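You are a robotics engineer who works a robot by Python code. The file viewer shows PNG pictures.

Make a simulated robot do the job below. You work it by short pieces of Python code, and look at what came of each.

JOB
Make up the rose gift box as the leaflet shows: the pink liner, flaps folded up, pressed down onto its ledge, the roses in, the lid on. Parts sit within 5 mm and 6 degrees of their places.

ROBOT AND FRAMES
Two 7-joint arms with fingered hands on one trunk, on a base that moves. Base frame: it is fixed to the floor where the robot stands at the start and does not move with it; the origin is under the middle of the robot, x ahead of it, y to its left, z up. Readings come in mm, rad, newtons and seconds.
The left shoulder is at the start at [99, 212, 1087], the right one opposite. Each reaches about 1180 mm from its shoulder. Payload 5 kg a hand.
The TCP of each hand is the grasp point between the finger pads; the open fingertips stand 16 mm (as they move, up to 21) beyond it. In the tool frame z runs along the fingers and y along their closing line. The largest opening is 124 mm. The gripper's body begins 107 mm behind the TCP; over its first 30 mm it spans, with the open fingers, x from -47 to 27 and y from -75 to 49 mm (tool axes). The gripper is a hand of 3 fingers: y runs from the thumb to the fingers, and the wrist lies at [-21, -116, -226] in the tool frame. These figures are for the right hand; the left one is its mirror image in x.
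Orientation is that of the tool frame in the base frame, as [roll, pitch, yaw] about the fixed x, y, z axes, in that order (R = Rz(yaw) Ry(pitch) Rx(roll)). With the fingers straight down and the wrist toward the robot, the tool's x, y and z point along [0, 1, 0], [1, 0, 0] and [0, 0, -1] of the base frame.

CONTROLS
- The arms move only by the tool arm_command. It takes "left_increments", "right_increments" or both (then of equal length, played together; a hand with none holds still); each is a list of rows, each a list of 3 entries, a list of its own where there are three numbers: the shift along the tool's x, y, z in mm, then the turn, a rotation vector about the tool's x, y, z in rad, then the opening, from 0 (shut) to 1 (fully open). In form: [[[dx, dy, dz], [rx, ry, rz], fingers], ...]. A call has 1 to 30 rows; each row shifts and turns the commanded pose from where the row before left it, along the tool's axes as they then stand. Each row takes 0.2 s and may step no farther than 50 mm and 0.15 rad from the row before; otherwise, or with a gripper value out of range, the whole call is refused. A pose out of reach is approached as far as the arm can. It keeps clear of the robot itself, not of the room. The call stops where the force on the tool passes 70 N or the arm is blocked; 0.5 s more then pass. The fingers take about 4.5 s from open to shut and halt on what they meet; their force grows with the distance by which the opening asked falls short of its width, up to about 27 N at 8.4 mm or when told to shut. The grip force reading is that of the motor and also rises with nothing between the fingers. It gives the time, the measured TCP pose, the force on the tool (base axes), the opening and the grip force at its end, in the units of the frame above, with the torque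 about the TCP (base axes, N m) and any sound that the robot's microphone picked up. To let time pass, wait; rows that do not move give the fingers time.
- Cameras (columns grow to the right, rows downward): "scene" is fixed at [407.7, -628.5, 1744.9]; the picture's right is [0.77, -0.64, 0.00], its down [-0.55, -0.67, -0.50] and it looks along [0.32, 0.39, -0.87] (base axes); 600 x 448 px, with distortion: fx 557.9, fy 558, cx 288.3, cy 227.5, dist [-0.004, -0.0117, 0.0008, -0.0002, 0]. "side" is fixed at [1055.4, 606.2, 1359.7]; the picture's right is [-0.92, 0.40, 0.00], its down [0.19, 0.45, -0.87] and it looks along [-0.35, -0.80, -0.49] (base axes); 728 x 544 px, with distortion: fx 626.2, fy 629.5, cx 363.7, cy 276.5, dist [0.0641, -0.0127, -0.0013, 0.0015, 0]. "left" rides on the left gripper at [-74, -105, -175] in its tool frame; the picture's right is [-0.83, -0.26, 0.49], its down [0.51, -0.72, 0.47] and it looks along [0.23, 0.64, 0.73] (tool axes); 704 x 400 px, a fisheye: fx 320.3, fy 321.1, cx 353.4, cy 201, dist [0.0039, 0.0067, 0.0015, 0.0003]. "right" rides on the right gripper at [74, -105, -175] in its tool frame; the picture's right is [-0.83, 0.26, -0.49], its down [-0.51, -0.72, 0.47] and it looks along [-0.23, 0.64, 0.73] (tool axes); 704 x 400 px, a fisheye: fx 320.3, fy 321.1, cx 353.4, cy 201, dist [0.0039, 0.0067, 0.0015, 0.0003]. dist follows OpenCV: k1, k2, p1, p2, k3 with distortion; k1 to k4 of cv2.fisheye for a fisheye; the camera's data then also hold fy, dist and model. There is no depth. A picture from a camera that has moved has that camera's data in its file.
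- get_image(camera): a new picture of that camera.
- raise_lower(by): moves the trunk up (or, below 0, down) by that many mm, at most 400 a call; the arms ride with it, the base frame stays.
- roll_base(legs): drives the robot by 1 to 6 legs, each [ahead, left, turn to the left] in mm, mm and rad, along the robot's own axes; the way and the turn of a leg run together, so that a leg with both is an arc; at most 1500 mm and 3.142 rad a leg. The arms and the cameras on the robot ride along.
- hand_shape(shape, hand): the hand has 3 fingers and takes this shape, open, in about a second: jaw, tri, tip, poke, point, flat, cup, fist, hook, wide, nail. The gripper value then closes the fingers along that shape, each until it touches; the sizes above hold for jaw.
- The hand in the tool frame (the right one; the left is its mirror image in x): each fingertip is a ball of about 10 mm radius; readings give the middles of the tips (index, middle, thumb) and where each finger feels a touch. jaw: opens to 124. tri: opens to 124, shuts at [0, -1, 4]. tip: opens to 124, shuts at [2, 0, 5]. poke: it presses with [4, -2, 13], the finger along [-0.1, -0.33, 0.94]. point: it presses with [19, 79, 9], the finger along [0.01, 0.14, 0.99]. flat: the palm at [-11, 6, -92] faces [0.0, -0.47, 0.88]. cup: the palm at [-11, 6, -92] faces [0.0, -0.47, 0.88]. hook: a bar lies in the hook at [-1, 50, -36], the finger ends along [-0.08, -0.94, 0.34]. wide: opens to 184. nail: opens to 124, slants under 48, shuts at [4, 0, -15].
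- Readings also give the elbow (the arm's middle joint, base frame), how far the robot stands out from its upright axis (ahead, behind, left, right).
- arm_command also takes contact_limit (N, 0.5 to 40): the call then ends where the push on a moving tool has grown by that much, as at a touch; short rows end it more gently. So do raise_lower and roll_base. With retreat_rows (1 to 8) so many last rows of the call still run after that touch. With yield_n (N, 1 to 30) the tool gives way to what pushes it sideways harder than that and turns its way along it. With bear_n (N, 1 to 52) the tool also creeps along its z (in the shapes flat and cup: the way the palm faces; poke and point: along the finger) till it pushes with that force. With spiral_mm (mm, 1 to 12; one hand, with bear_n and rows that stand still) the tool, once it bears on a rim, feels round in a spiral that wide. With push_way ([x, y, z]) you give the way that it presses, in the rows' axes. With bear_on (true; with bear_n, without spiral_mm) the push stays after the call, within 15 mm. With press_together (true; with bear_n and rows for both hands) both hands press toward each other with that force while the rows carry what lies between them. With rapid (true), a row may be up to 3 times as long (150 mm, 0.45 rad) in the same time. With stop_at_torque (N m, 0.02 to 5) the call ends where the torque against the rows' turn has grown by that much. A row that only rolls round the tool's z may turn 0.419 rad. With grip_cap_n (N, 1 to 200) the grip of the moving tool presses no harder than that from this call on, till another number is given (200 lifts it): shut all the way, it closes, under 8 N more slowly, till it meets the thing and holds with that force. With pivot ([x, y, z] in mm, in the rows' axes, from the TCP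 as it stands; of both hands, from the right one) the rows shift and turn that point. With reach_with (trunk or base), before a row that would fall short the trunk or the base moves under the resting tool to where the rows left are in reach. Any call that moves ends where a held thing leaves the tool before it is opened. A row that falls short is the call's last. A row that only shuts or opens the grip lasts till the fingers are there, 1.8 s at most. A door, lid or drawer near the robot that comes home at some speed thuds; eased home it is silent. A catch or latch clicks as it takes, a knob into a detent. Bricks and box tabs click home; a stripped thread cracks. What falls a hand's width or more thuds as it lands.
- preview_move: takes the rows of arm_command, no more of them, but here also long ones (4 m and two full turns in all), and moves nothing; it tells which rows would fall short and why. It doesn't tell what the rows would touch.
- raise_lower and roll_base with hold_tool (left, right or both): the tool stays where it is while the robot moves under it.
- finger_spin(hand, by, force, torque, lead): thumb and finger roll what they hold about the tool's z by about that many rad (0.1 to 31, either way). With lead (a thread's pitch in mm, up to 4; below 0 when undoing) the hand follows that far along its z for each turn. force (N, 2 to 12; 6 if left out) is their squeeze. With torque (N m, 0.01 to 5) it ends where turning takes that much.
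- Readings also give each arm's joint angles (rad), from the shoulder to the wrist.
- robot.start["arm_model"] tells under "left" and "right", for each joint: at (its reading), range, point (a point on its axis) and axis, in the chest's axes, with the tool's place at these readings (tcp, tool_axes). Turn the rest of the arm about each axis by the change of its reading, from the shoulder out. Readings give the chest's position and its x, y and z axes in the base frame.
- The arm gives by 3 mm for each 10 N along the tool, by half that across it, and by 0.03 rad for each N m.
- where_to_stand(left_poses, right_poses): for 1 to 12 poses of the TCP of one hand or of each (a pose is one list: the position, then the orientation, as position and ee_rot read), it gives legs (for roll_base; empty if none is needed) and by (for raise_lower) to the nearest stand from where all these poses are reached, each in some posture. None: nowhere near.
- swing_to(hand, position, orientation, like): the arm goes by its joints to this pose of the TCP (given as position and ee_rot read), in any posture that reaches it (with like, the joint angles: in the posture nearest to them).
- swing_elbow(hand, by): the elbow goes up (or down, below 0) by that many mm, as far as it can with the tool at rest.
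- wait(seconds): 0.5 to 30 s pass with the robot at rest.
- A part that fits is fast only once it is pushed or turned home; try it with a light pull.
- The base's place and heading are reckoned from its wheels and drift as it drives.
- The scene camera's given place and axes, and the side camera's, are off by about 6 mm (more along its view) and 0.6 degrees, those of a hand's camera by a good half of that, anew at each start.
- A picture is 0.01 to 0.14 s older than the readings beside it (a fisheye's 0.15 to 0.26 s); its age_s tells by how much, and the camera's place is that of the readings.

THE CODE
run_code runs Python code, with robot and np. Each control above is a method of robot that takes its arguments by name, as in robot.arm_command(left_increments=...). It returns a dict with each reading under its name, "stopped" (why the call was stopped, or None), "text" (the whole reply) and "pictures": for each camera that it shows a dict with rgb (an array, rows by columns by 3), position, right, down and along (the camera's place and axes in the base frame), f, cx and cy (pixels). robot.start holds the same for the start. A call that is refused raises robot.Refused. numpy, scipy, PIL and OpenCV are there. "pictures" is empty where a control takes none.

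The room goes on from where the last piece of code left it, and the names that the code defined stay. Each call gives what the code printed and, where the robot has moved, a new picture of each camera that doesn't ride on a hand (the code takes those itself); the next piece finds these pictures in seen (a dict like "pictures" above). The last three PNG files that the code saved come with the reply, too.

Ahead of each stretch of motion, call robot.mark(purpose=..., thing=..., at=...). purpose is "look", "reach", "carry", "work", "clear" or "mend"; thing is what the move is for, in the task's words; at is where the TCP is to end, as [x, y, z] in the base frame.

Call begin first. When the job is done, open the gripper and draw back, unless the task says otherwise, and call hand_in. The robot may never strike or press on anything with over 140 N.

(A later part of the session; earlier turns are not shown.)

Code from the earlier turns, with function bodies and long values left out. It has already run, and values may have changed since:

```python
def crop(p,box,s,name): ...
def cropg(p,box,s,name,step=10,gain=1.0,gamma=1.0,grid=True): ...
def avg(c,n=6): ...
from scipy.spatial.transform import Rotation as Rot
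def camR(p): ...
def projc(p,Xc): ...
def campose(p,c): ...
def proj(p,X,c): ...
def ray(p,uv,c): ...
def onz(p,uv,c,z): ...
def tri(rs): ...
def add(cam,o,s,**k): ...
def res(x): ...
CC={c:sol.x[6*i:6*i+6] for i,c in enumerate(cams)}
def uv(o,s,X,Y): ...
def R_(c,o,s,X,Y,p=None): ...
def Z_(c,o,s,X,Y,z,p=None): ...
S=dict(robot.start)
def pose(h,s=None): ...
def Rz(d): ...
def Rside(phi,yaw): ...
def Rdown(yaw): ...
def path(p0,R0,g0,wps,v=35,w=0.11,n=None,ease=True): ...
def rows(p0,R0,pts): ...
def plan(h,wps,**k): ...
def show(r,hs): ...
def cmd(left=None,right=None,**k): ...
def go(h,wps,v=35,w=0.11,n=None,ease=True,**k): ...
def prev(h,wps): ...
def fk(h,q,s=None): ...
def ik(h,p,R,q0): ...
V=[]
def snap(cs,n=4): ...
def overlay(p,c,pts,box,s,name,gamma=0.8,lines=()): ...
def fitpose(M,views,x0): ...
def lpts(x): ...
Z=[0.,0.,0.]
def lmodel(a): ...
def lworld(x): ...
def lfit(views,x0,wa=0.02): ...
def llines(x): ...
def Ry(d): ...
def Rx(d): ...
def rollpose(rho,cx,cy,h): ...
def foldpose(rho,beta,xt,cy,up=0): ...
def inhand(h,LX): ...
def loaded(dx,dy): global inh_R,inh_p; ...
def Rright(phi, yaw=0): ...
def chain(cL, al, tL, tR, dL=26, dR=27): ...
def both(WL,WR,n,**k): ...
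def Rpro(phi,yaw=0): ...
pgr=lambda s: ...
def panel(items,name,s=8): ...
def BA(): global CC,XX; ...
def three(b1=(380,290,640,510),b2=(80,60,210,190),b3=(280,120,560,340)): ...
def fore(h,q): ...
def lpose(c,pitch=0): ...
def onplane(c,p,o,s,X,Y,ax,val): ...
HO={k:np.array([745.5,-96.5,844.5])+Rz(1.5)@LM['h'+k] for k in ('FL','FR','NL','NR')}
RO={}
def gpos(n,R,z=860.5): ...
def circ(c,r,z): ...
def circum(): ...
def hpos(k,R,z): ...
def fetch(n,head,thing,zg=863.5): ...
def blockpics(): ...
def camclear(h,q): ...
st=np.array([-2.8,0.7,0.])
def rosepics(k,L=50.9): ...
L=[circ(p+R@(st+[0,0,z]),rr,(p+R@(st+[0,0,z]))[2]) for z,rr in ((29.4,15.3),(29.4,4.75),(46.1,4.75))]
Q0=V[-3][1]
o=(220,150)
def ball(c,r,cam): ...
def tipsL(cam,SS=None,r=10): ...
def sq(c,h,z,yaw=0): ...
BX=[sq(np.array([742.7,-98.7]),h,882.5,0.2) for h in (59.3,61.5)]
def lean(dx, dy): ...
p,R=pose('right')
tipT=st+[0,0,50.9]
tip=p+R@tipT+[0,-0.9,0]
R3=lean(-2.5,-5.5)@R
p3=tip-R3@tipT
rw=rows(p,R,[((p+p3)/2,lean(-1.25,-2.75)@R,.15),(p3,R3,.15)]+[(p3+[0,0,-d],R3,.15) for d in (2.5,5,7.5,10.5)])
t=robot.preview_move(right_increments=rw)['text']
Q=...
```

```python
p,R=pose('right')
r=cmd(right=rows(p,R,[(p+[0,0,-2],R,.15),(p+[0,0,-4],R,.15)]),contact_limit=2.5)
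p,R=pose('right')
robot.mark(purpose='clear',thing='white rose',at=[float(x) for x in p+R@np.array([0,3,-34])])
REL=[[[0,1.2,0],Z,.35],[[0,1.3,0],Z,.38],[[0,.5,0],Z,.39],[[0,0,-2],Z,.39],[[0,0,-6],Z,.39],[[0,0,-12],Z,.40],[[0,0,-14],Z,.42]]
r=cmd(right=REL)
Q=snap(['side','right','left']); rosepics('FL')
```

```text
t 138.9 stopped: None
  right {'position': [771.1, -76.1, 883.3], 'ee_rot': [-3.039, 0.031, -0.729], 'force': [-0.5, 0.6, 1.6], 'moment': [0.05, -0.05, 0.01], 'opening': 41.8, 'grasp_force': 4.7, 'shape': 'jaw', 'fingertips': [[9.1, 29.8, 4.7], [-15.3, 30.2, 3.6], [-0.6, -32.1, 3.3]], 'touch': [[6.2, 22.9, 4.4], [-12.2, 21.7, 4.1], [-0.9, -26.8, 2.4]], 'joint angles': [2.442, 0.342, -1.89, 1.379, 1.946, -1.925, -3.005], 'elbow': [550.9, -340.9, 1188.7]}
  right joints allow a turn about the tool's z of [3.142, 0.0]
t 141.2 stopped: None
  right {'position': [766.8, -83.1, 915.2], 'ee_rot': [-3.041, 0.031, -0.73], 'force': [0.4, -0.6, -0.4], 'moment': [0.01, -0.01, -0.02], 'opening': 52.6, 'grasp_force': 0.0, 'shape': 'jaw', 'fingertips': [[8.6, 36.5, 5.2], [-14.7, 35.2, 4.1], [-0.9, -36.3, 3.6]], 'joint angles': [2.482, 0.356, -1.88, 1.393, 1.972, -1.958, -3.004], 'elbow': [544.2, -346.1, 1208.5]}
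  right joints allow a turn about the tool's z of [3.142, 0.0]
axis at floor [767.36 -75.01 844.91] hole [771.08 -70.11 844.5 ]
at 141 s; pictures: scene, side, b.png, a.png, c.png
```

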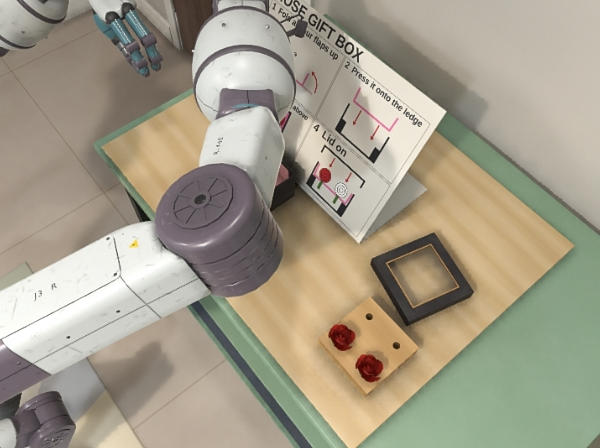

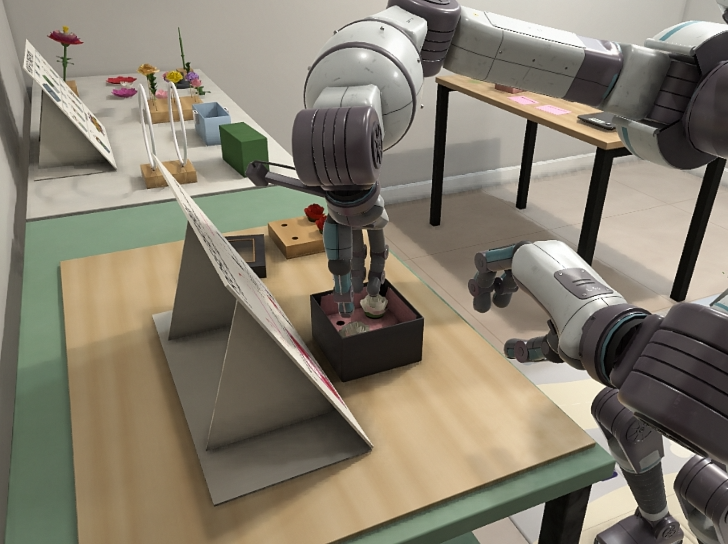

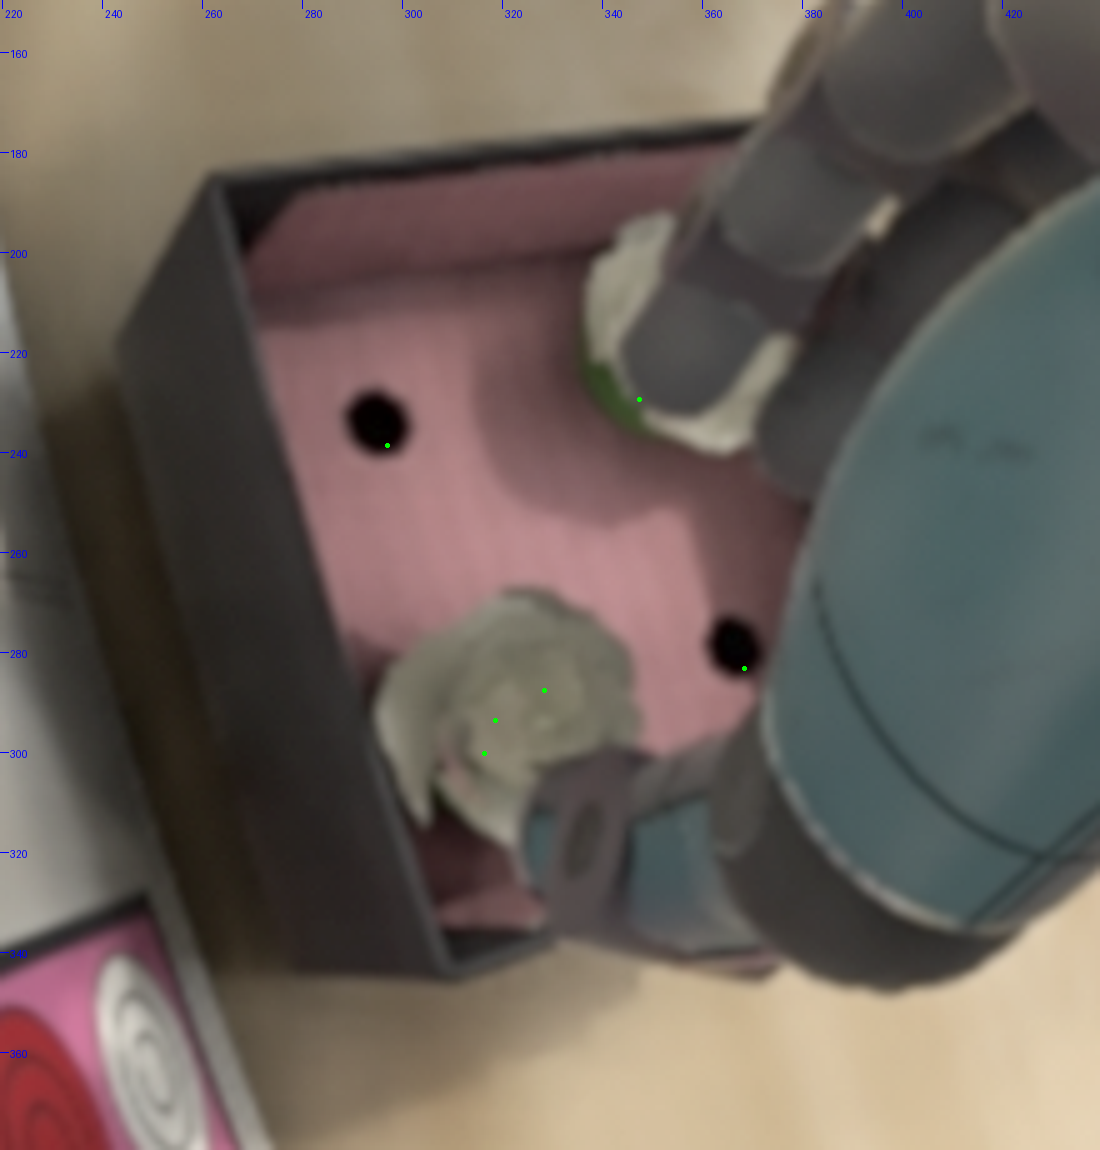

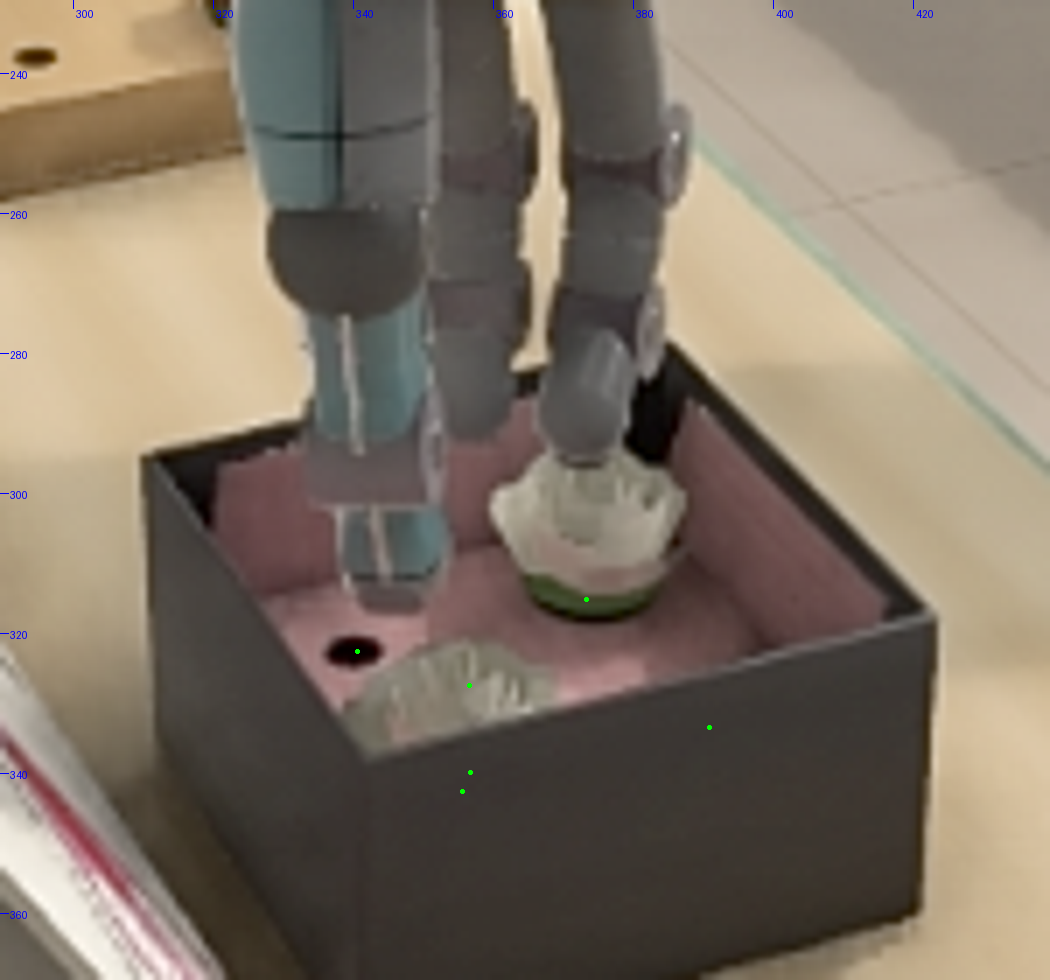

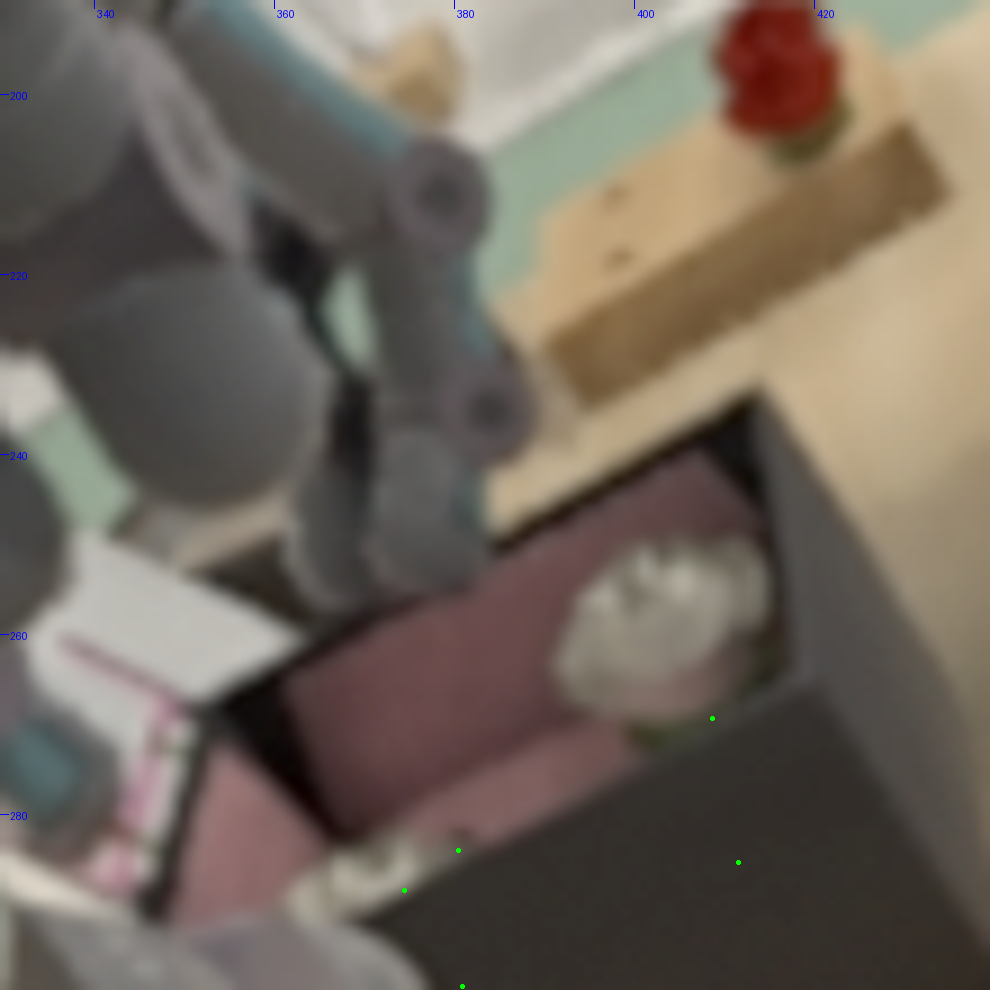

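```python
def simq(h,wps,q=None,every=3,start=None):
    p0,R0=start or pose(h); q=np.array(S[h+'_joint angles']) if q is None else q
    pts=path(p0,R0,0.4,wps,v=30,w=0.115)
    for i,(p,R,_) in enumerate(pts):
        q,e=ik(h,p,R,q)
        if i%every==0 or i==len(pts)-1: print(i,np.round(p),round(np.degrees(np.arctan2(R[1,1],R[0,1]))),np.round(q,2),round(e,1),camclear(h,q),np.round(fk(h,q)[2][3]))
    return q
R1=Rdown(150); g=gpos('rNL',R1,867)
q=simq('right',[(np.array([750,-140,935.]),Rdown(215),.42),(g+[0,0,36],R1,.42),(g,R1,.42)])
R2=Rdown(140)
q=simq('right',[(g+[0,0,45],R1,.42),(hpos('FR',R2,950),R2,.42),(hpos('FR',R2,890),R2,.42)],q=q,start=(g,R1))
```

```text
0 [763. -96. 921.] -135 [ 2.49  0.37 -1.89  1.39  2.   -1.98 -2.97] 0.0 (14, 108) [ 541. -354. 1211.]
3 [ 747. -150.  935.] -147 [ 2.54  0.43 -1.97  1.4   2.12 -2.01 -2.82] 0.0 (28, 105) [ 526. -381. 1228.]
6 [ 724. -240.  933.] -163 [ 2.57  0.61 -2.01  1.46  2.19 -1.97 -2.65] 0.0 (42, 100) [ 486. -460. 1224.]
9 [ 696. -348.  927.] 180 [ 2.6   0.82 -2.06  1.49  2.22 -1.95 -2.51] 0.0 (53, 95) [ 427. -539. 1212.]
12 [ 677. -427.  916.] 163 [ 2.61  0.96 -2.09  1.46  2.26 -1.92 -2.38] 0.0 (63, 89) [ 379. -586. 1195.]
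15 [ 671. -451.  902.] 150 [ 2.61  1.02 -2.11  1.44  2.3  -1.84 -2.24] 0.0 (71, 82) [ 358. -604. 1184.]
17 [ 671. -451.  867.] 150 [ 2.57  1.02 -2.12  1.44  2.28 -1.79 -2.27] 0.0 (68, 84) [ 362. -604. 1173.]
0 [ 671. -451.  885.] 150 [ 2.59  1.02 -2.11  1.44  2.29 -1.82 -2.25] 0.0 (70, 83) [ 360. -604. 1179.]
3 [ 673. -444.  919.] 149 [ 2.63  1.02 -2.1   1.44  2.32 -1.85 -2.21] 0.0 (74, 79) [ 359. -602. 1191.]
6 [ 694. -375.  934.] 147 [ 2.62  0.93 -2.08  1.44  2.39 -1.79 -2.1 ] 0.0 (80, 73) [ 390. -575. 1203.]
9 [ 730. -258.  944.] 144 [ 2.59  0.75 -2.04  1.41  2.48 -1.69 -1.96] 0.0 (85, 68) [ 447. -515. 1218.]
12 [ 760. -159.  949.] 142 [ 2.56  0.59 -2.    1.32  2.54 -1.62 -1.86] 0.0 (87, 65) [ 493. -450. 1223.]
15 [ 770. -128.  948.] 140 [ 2.55  0.54 -2.    1.29  2.56 -1.58 -1.82] 0.0 (87, 64) [ 505. -429. 1223.]
18 [ 770. -128.  890.] 140 [ 2.49  0.54 -2.02  1.31  2.52 -1.52 -1.85] 0.0 (83, 70) [ 512. -431. 1197.]
at 141 s; pictures: none, as the robot has not moved
```

```python
off=np.array([-3.0,0.8,0.]); R1=Rdown(150); g=gpos('rNL',R1,867)
robot.mark(purpose='reach',thing='red rose',at=[float(x) for x in g])
r=go('right',[(np.array([750,-140,935.]),Rdown(215),.42),(g+[3,12,55],Rdown(155),.42),(g+[0,0,30],R1,.42)],v=30,w=0.115)
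print(camclear('right',S['right_joint angles']))
Q=snap(['side','scene','right','left'])
overlay(Q['right'],CC['right'],[],(220,150,460,380),4,'b.png',lines=[circ(RO[k],23.5,860) for k in ('rNL','rNR')]+[circ(RO[k],6,835.7) for k in ('wFL','wFR')])
overlay(Q['scene'],CC['scene'],list(HO.values()),(195,125,305,235),9,'c.png',gamma=0.7)
overlay(Q['side'],CC['side'],[],(270,150,440,390),4.5,'a.png',gamma=0.7,lines=tipsL(Q['side']))
```

```text
t 145.1 stopped: None
  right {'position': [673.9, -451.0, 898.3], 'ee_rot': [-3.136, -0.001, -2.096], 'force': [0.0, 0.3, -0.2], 'moment': [0.0, 0.03, 0.0], 'opening': 52.6, 'grasp_force': 0.0, 'shape': 'jaw', 'fingertips': [[8.6, 36.5, 5.2], [-14.7, 35.2, 4.1], [-0.9, -36.3, 3.6]], 'joint angles': [2.609, 1.023, -2.107, 1.44, 2.297, -1.836, -2.241], 'elbow': [360.7, -601.6, 1182.4]}
  right joints allow a turn about the tool's z of [5.061, -0.873]
(71, 82)
at 145 s; pictures: scene, side, b.png, c.png, a.png
```

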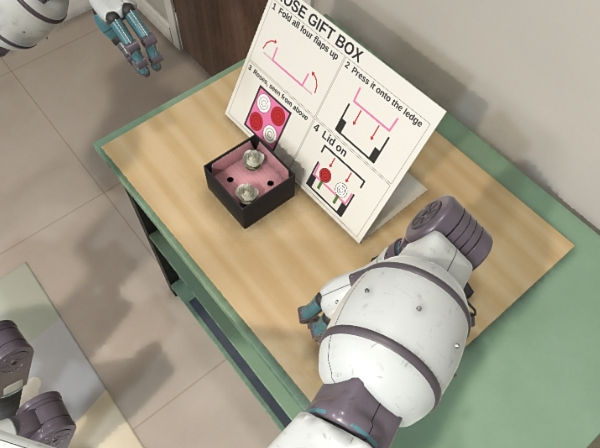

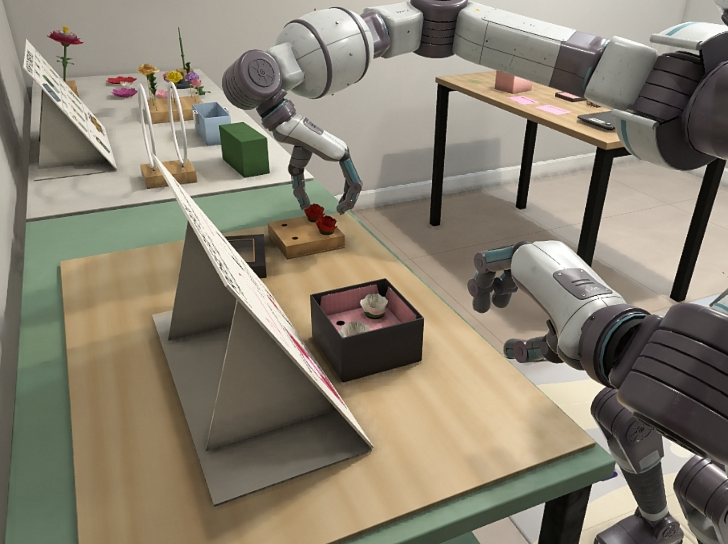

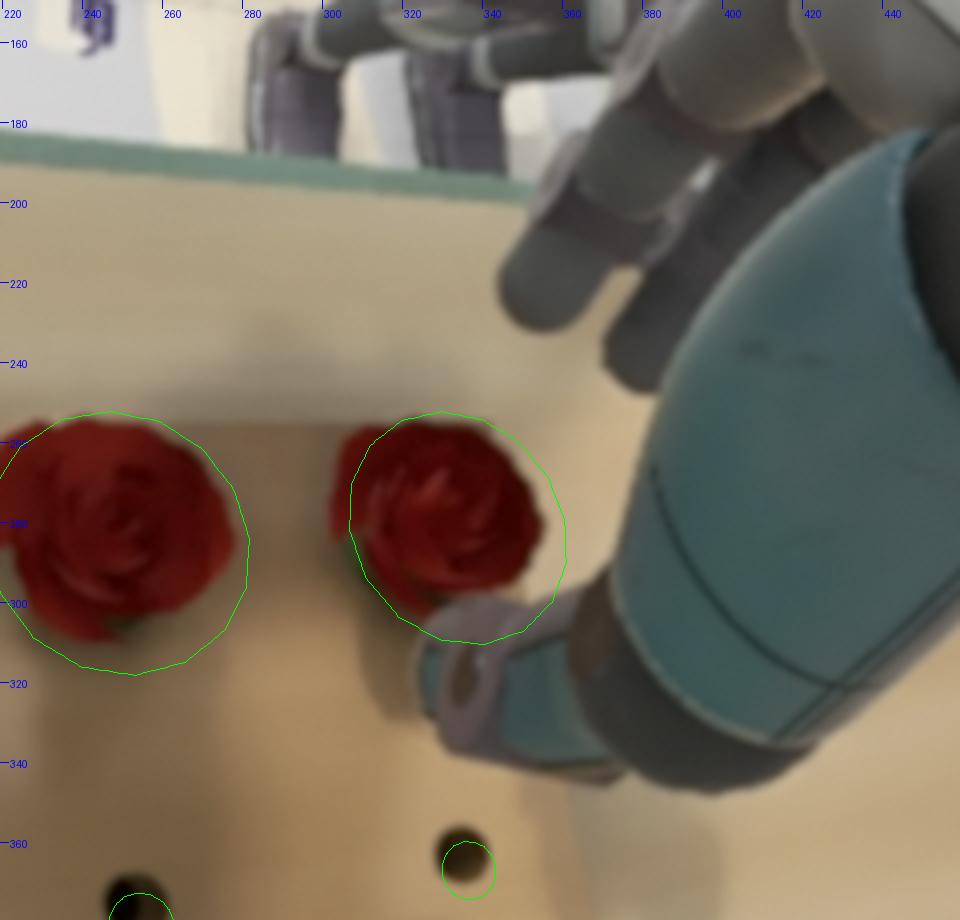

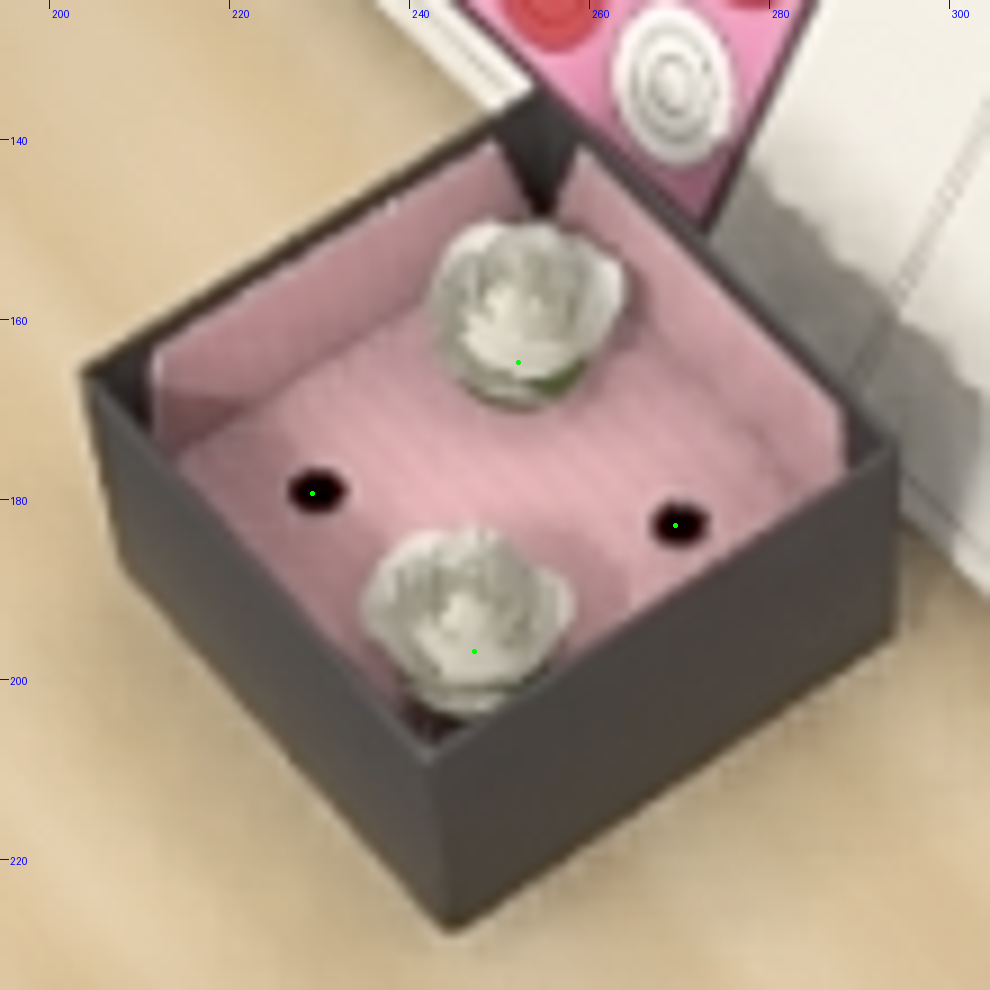

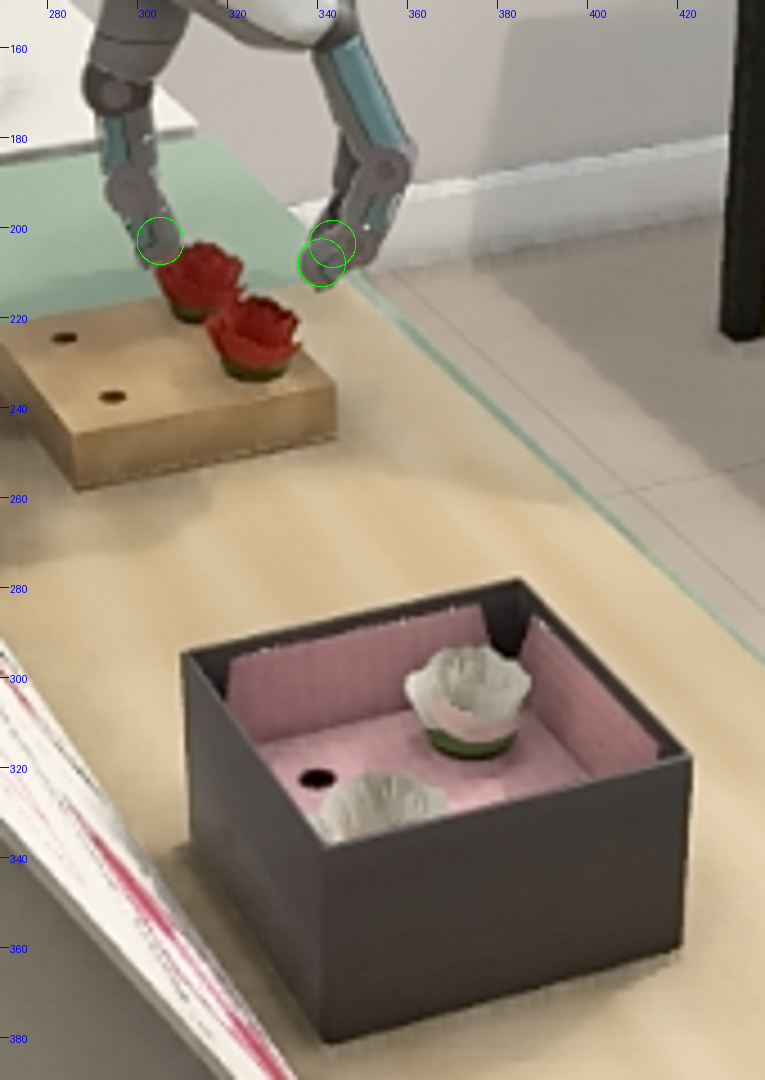

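```python
for k,(X,Y) in dict(NL=(317,491),FR=(679,525)).items():
    HO[k]=Z_('scene',(195,125),9,X,Y,844.5,p=Q['scene']); print(k,HO[k])
print('side FR',Z_('side',(270,150),4.5,317,778,844.5,p=Q['side']))
g=g+[0.8,-1.2,0]
r=go('right',[(g,R1,.42)],v=12)
r=cmd(right=[[Z,Z,0.15],[Z,Z,0.15]],grip_cap_n=5)
print(circum())
Q=snap(['side','right'])
overlay(Q['side'],CC['side'],[],(280,185,360,255),12,'a.png',gamma=0.7)
overlay(Q['right'],CC['right'],[],(280,190,420,340),6,'b.png',gamma=0.6)
```

```text
NL [716.27 -70.56 844.5 ]
FR [ 772.1  -126.64  844.5 ]
side FR [ 772.09 -127.08  844.5 ]
t 146.5 stopped: None
  right {'position': [671.1, -451.6, 865.9], 'ee_rot': [3.136, -0.002, -2.099], 'force': [-0.1, -0.3, -0.5], 'moment': [0.02, 0.02, 0.02], 'opening': 52.6, 'grasp_force': 0.1, 'shape': 'jaw', 'fingertips': [[8.6, 36.5, 5.2], [-14.7, 35.2, 4.1], [-0.9, -36.3, 3.6]], 'joint angles': [2.553, 1.026, -2.098, 1.44, 2.278, -1.806, -2.258], 'elbow': [360.6, -603.4, 1167.2]}
  right joints allow a turn about the tool's z of [5.061, -0.873]
t 147.9 stopped: None
  right {'position': [670.9, -451.5, 866.1], 'ee_rot': [3.136, -0.002, -2.099], 'force': [-0.5, 0.3, 1.2], 'mean force': [-0.75, 0.05, 0.47], 'moment': [0.0, 0.04, 0.04], 'opening': 41.0, 'grasp_force': 4.5, 'shape': 'jaw', 'fingertips': [[9.2, 30.8, 4.9], [-16.8, 29.3, 4.6], [0.1, -31.6, 3.9]], 'touch': [[6.2, 22.4, 5.2], [-13.2, 22.7, 3.2], [-2.7, -23.3, 2.8]], 'joint angles': [2.555, 1.026, -2.098, 1.44, 2.278, -1.806, -2.258], 'elbow': [360.6, -603.4, 1167.2]}
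  right joints allow a turn about the tool's z of [5.061, -0.873]
[-2.15  1.37 24.04]
at 148 s; pictures: scene, side, a.png, b.png
```

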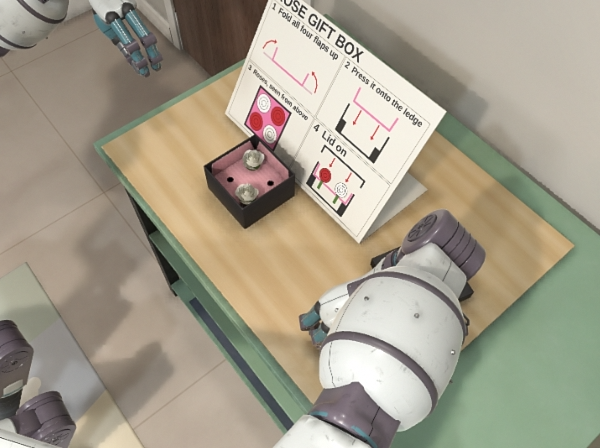

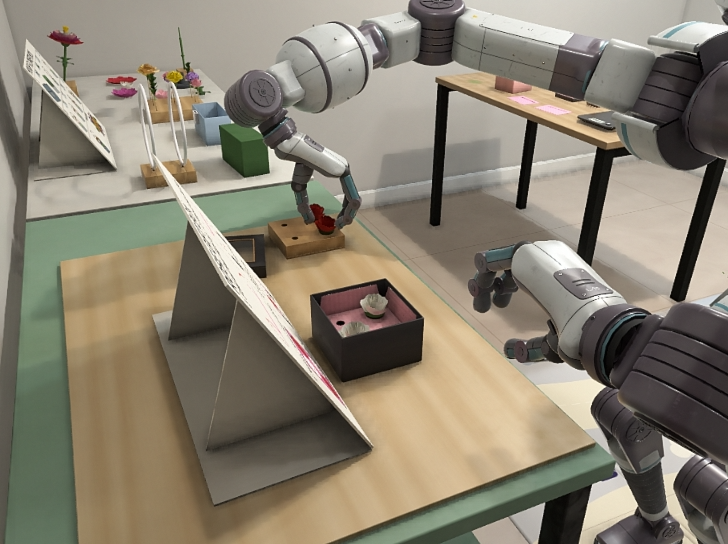

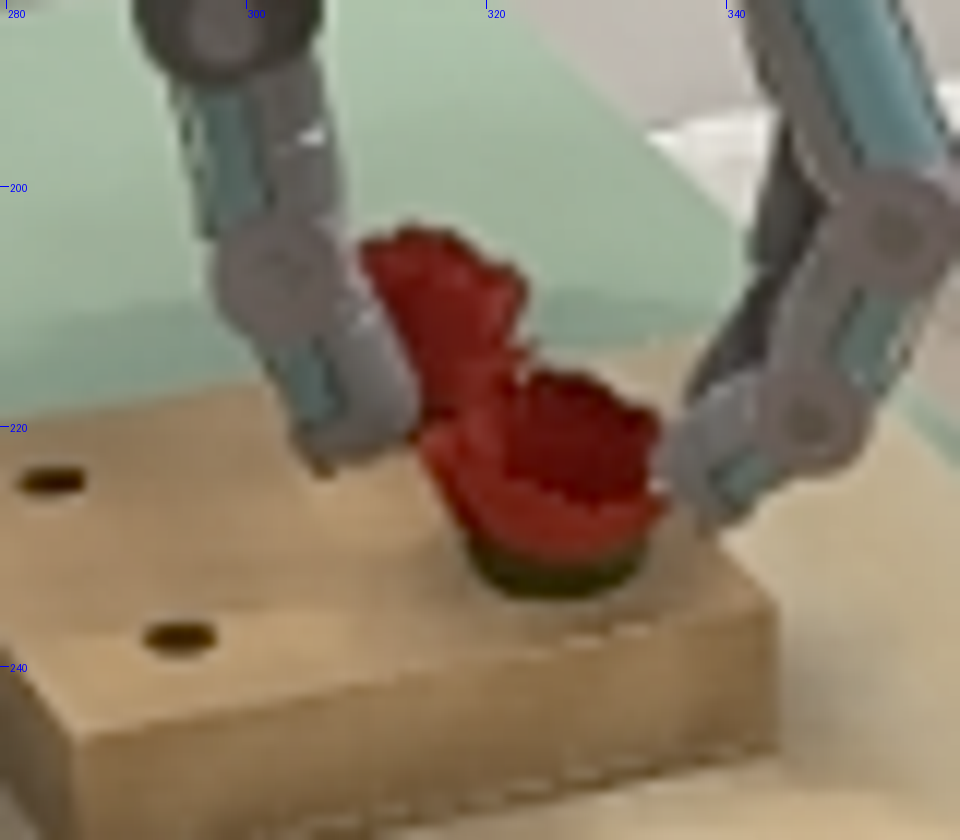

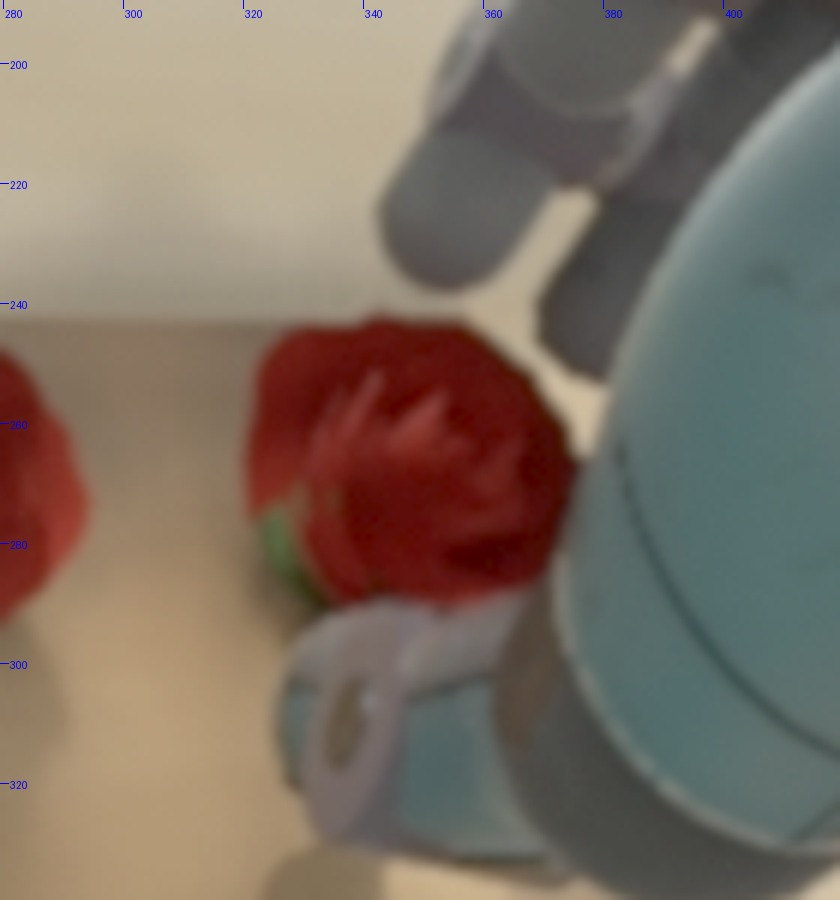

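```python
st=np.array([-2.3,1.0,0.]); Ls=51.8
p,R=pose('right'); R2=lean(-1.8,1.8)@Rdown(140)
def tpos(k,R,ztip): return np.r_[HO[k][:2],ztip]-R@(st+[0,0,Ls])
robot.mark(purpose='carry',thing='red rose',at=[float(x) for x in tpos('FR',R2,837)])
W=[(p+[0,0,45],R,.15),(np.array([700,-370,948.]),Rdown(147),.15),(tpos('FR',R2,903)+[-5,-18,0],R2,.15),(tpos('FR',R2,885),R2,.15),(tpos('FR',R2,855),R2,.15)]
r=go('right',W,v=28)
print(camclear('right',S['right_joint angles']), circum())
Q=snap(['side','scene','right','left'],n=6)
def stemL():
    p,R=pose('right'); return [circ(p+R@(st+[0,0,z]),rr,(p+R@(st+[0,0,z]))[2]) for z,rr in ((Ls-21.5,4.75),(Ls-4.75,4.75))]
p,R=pose('right'); print('tip',p+R@(st+[0,0,Ls]))
overlay(Q['side'],CC['side'],[],(300,265,380,340),13,'a.png',gamma=0.6,lines=stemL()+[circ(HO['FR'],6.5,844.5)])
overlay(Q['right'],CC['right'],[],(250,170,420,370),5.5,'b.png',gamma=0.6,lines=stemL()+[circ(HO[k],6.5,844.5) for k in ('FR','NL')])
overlay(Q['left'],CC['left'],[],(340,230,420,305),13,'c.png',gamma=0.6,lines=stemL()+[circ(HO['FR'],6.5,844.5)])
```

```text
t 152.0 stopped: None
  right {'position': [768.6, -126.3, 907.5], 'ee_rot': [-3.099, 0.0, -2.261], 'force': [0.3, -0.5, 0.5], 'moment': [0.02, -0.02, 0.0], 'opening': 41.2, 'grasp_force': 4.6, 'shape': 'jaw', 'fingertips': [[8.1, 30.3, 5.1], [-16.8, 29.3, 4.6], [0.0, -32.7, 2.8]], 'touch': [[6.6, 23.1, 4.8], [-12.0, 21.4, 4.2], [-1.7, -23.9, 3.0]], 'joint angles': [2.487, 0.559, -1.951, 1.333, 2.456, -1.541, -1.803], 'elbow': [507.0, -436.4, 1197.9]}
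  right joints allow a turn about the tool's z of [1.571, -1.396]
(86, 66) [-3.17  0.51 24.36]
tip [ 770.99 -125.29  855.7 ]
at 152 s; pictures: scene, side, a.png, b.png, c.png
```

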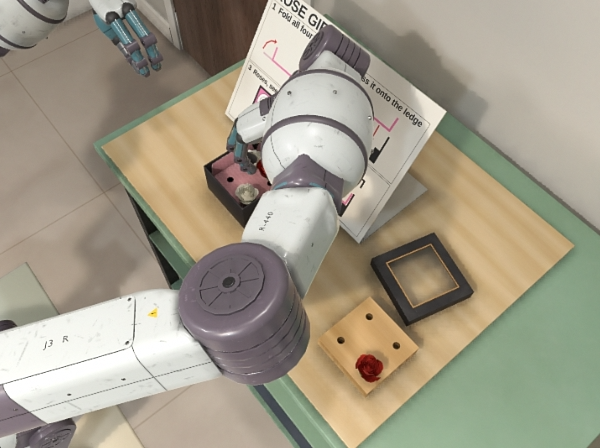

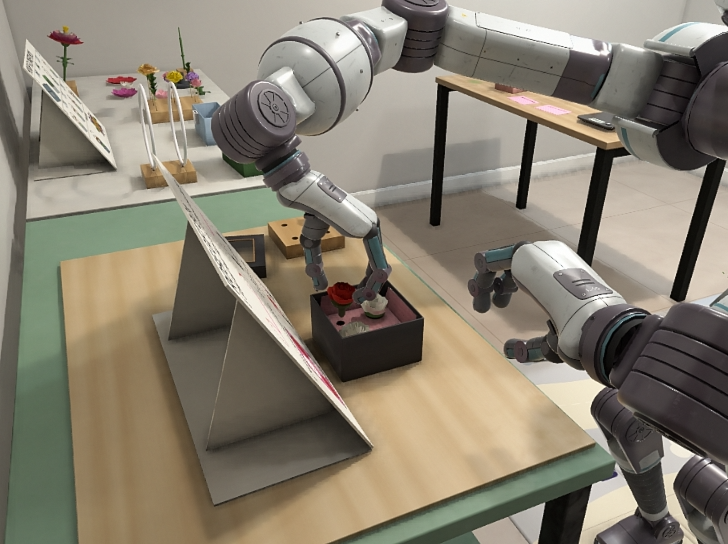

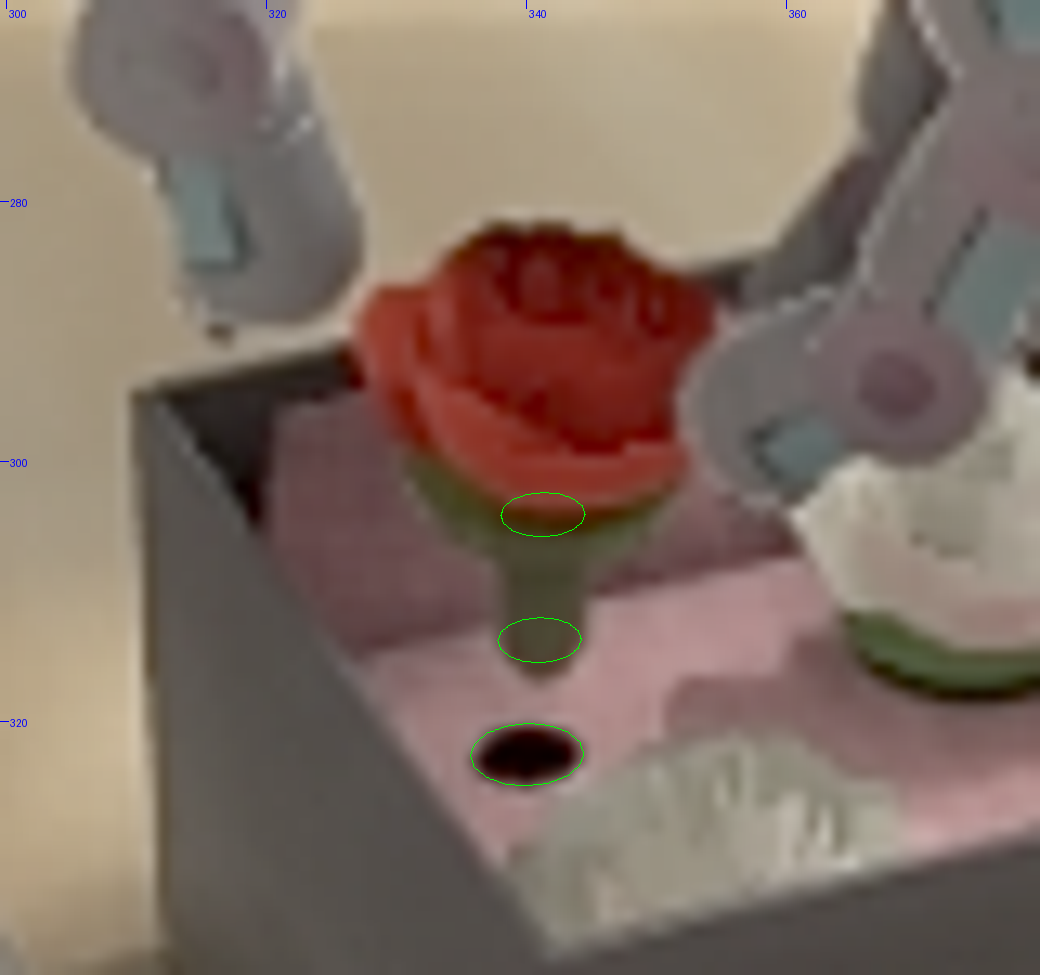

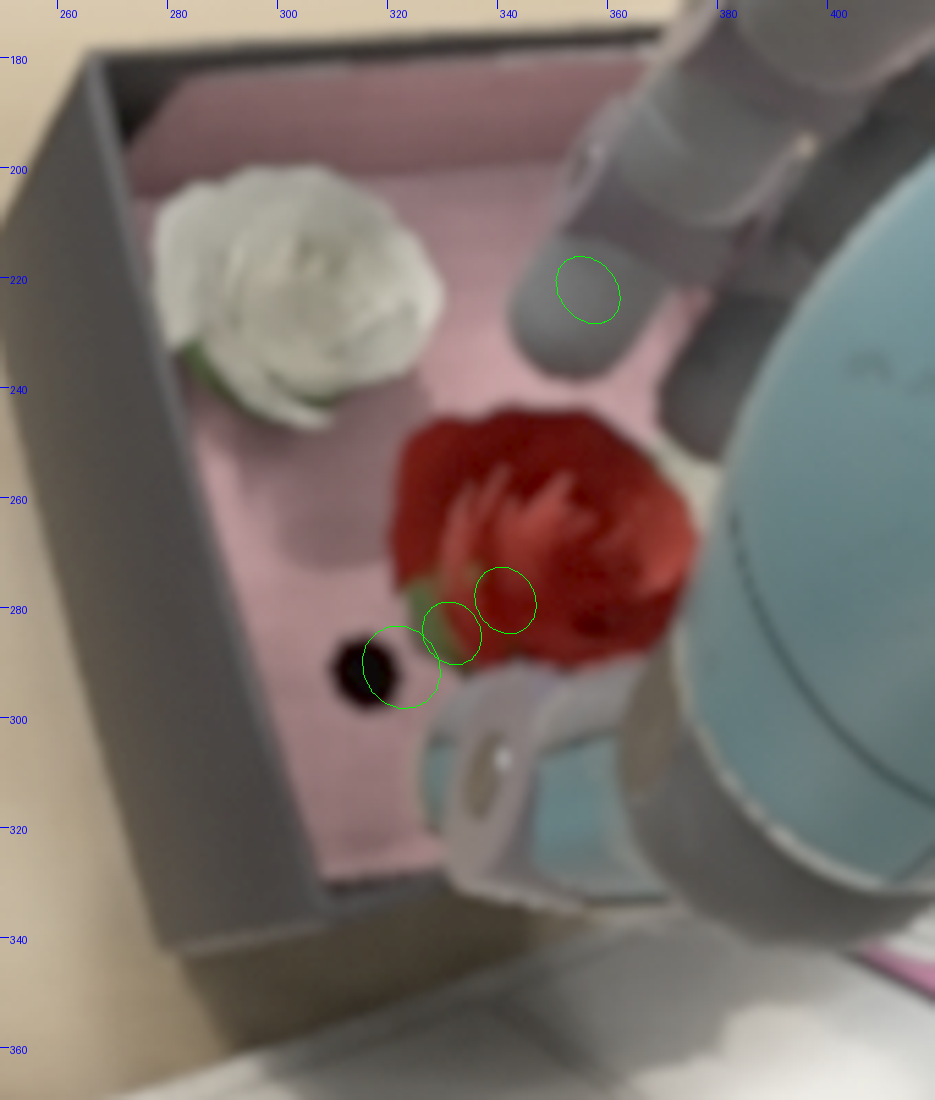

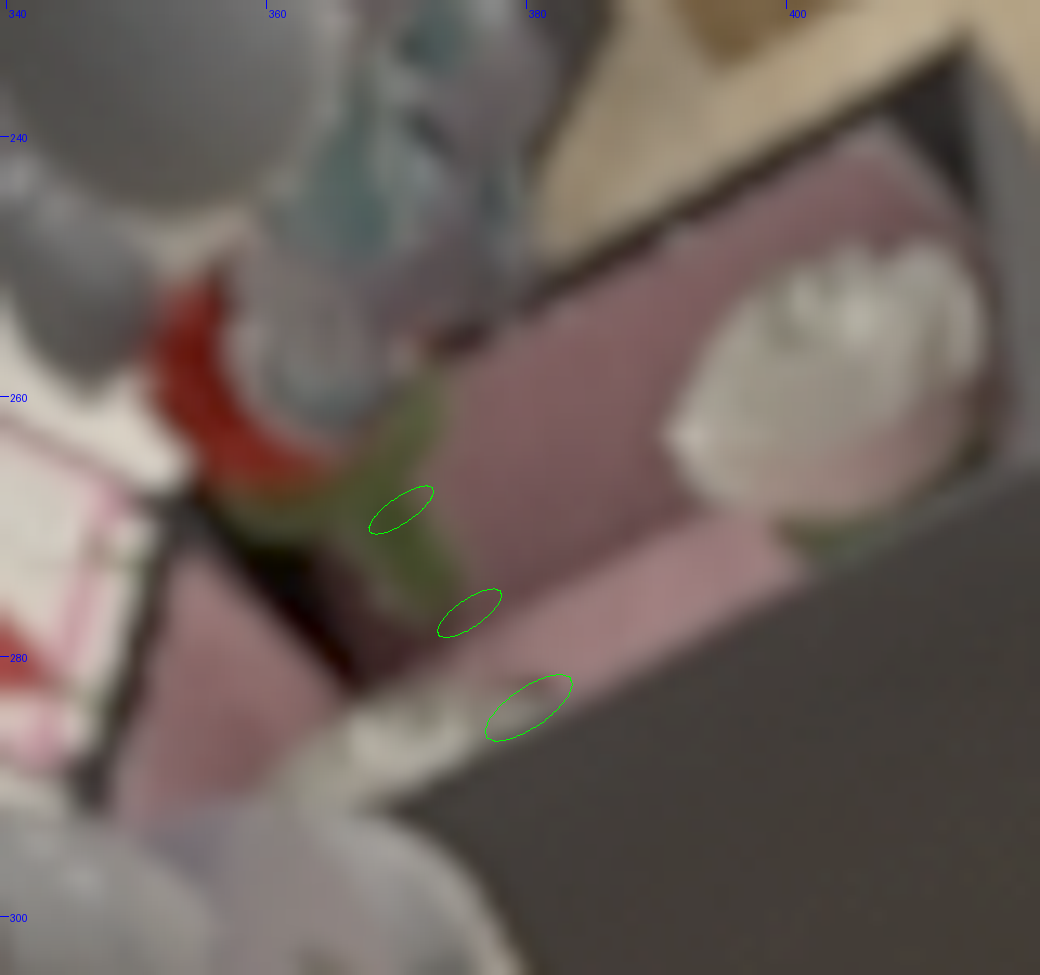

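```python
Qa=Q; Q=snap(['side','right','left'],n=6)
print({c:(Q[c].get('age_s'),Q[c]['position'],Qa[c]['position']) for c in Q})
print(p+R@np.array([74,-105,-175]))
BC=np.array([743.7,-98.9,882.5]); BX=[sq(BC,h,882.5,0.1) for h in (59.3,61.5)]
overlay(Q['right'],CC['right'],[],(240,170,420,370),5.5,'b.png',gamma=0.6,lines=stemL()+BX+tipsL(Q['right'])+[circ(HO[k],6.5,844.5) for k in ('FR',)])
overlay(Q['left'],CC['left'],[],(335,215,430,305),11,'c.png',gamma=0.6,lines=stemL()+BX+tipsL(Q['left'])+[circ(HO['FR'],6.5,844.5)])
overlay(Q['side'],CC['side'],[],(300,260,430,345),8,'a.png',gamma=0.6,lines=stemL()+BX+tipsL(Q['side'])+[circ(HO['FR'],6.5,844.5)])
```

```text
{'side': (0.115, array([1055.4,  606.2, 1359.7]), array([1055.4,  606.2, 1359.7])), 'right': (0.242, array([ 798.1, -248.2, 1088. ]), array([ 798.1, -248.2, 1088. ])), 'left': (0.23, array([ 617.2,  341.8, 1054.4]), array([ 617.2,  341.8, 1054.4]))}
[ 796.63 -245.41 1086.81]
at 152 s; pictures: b.png, c.png, a.png
```

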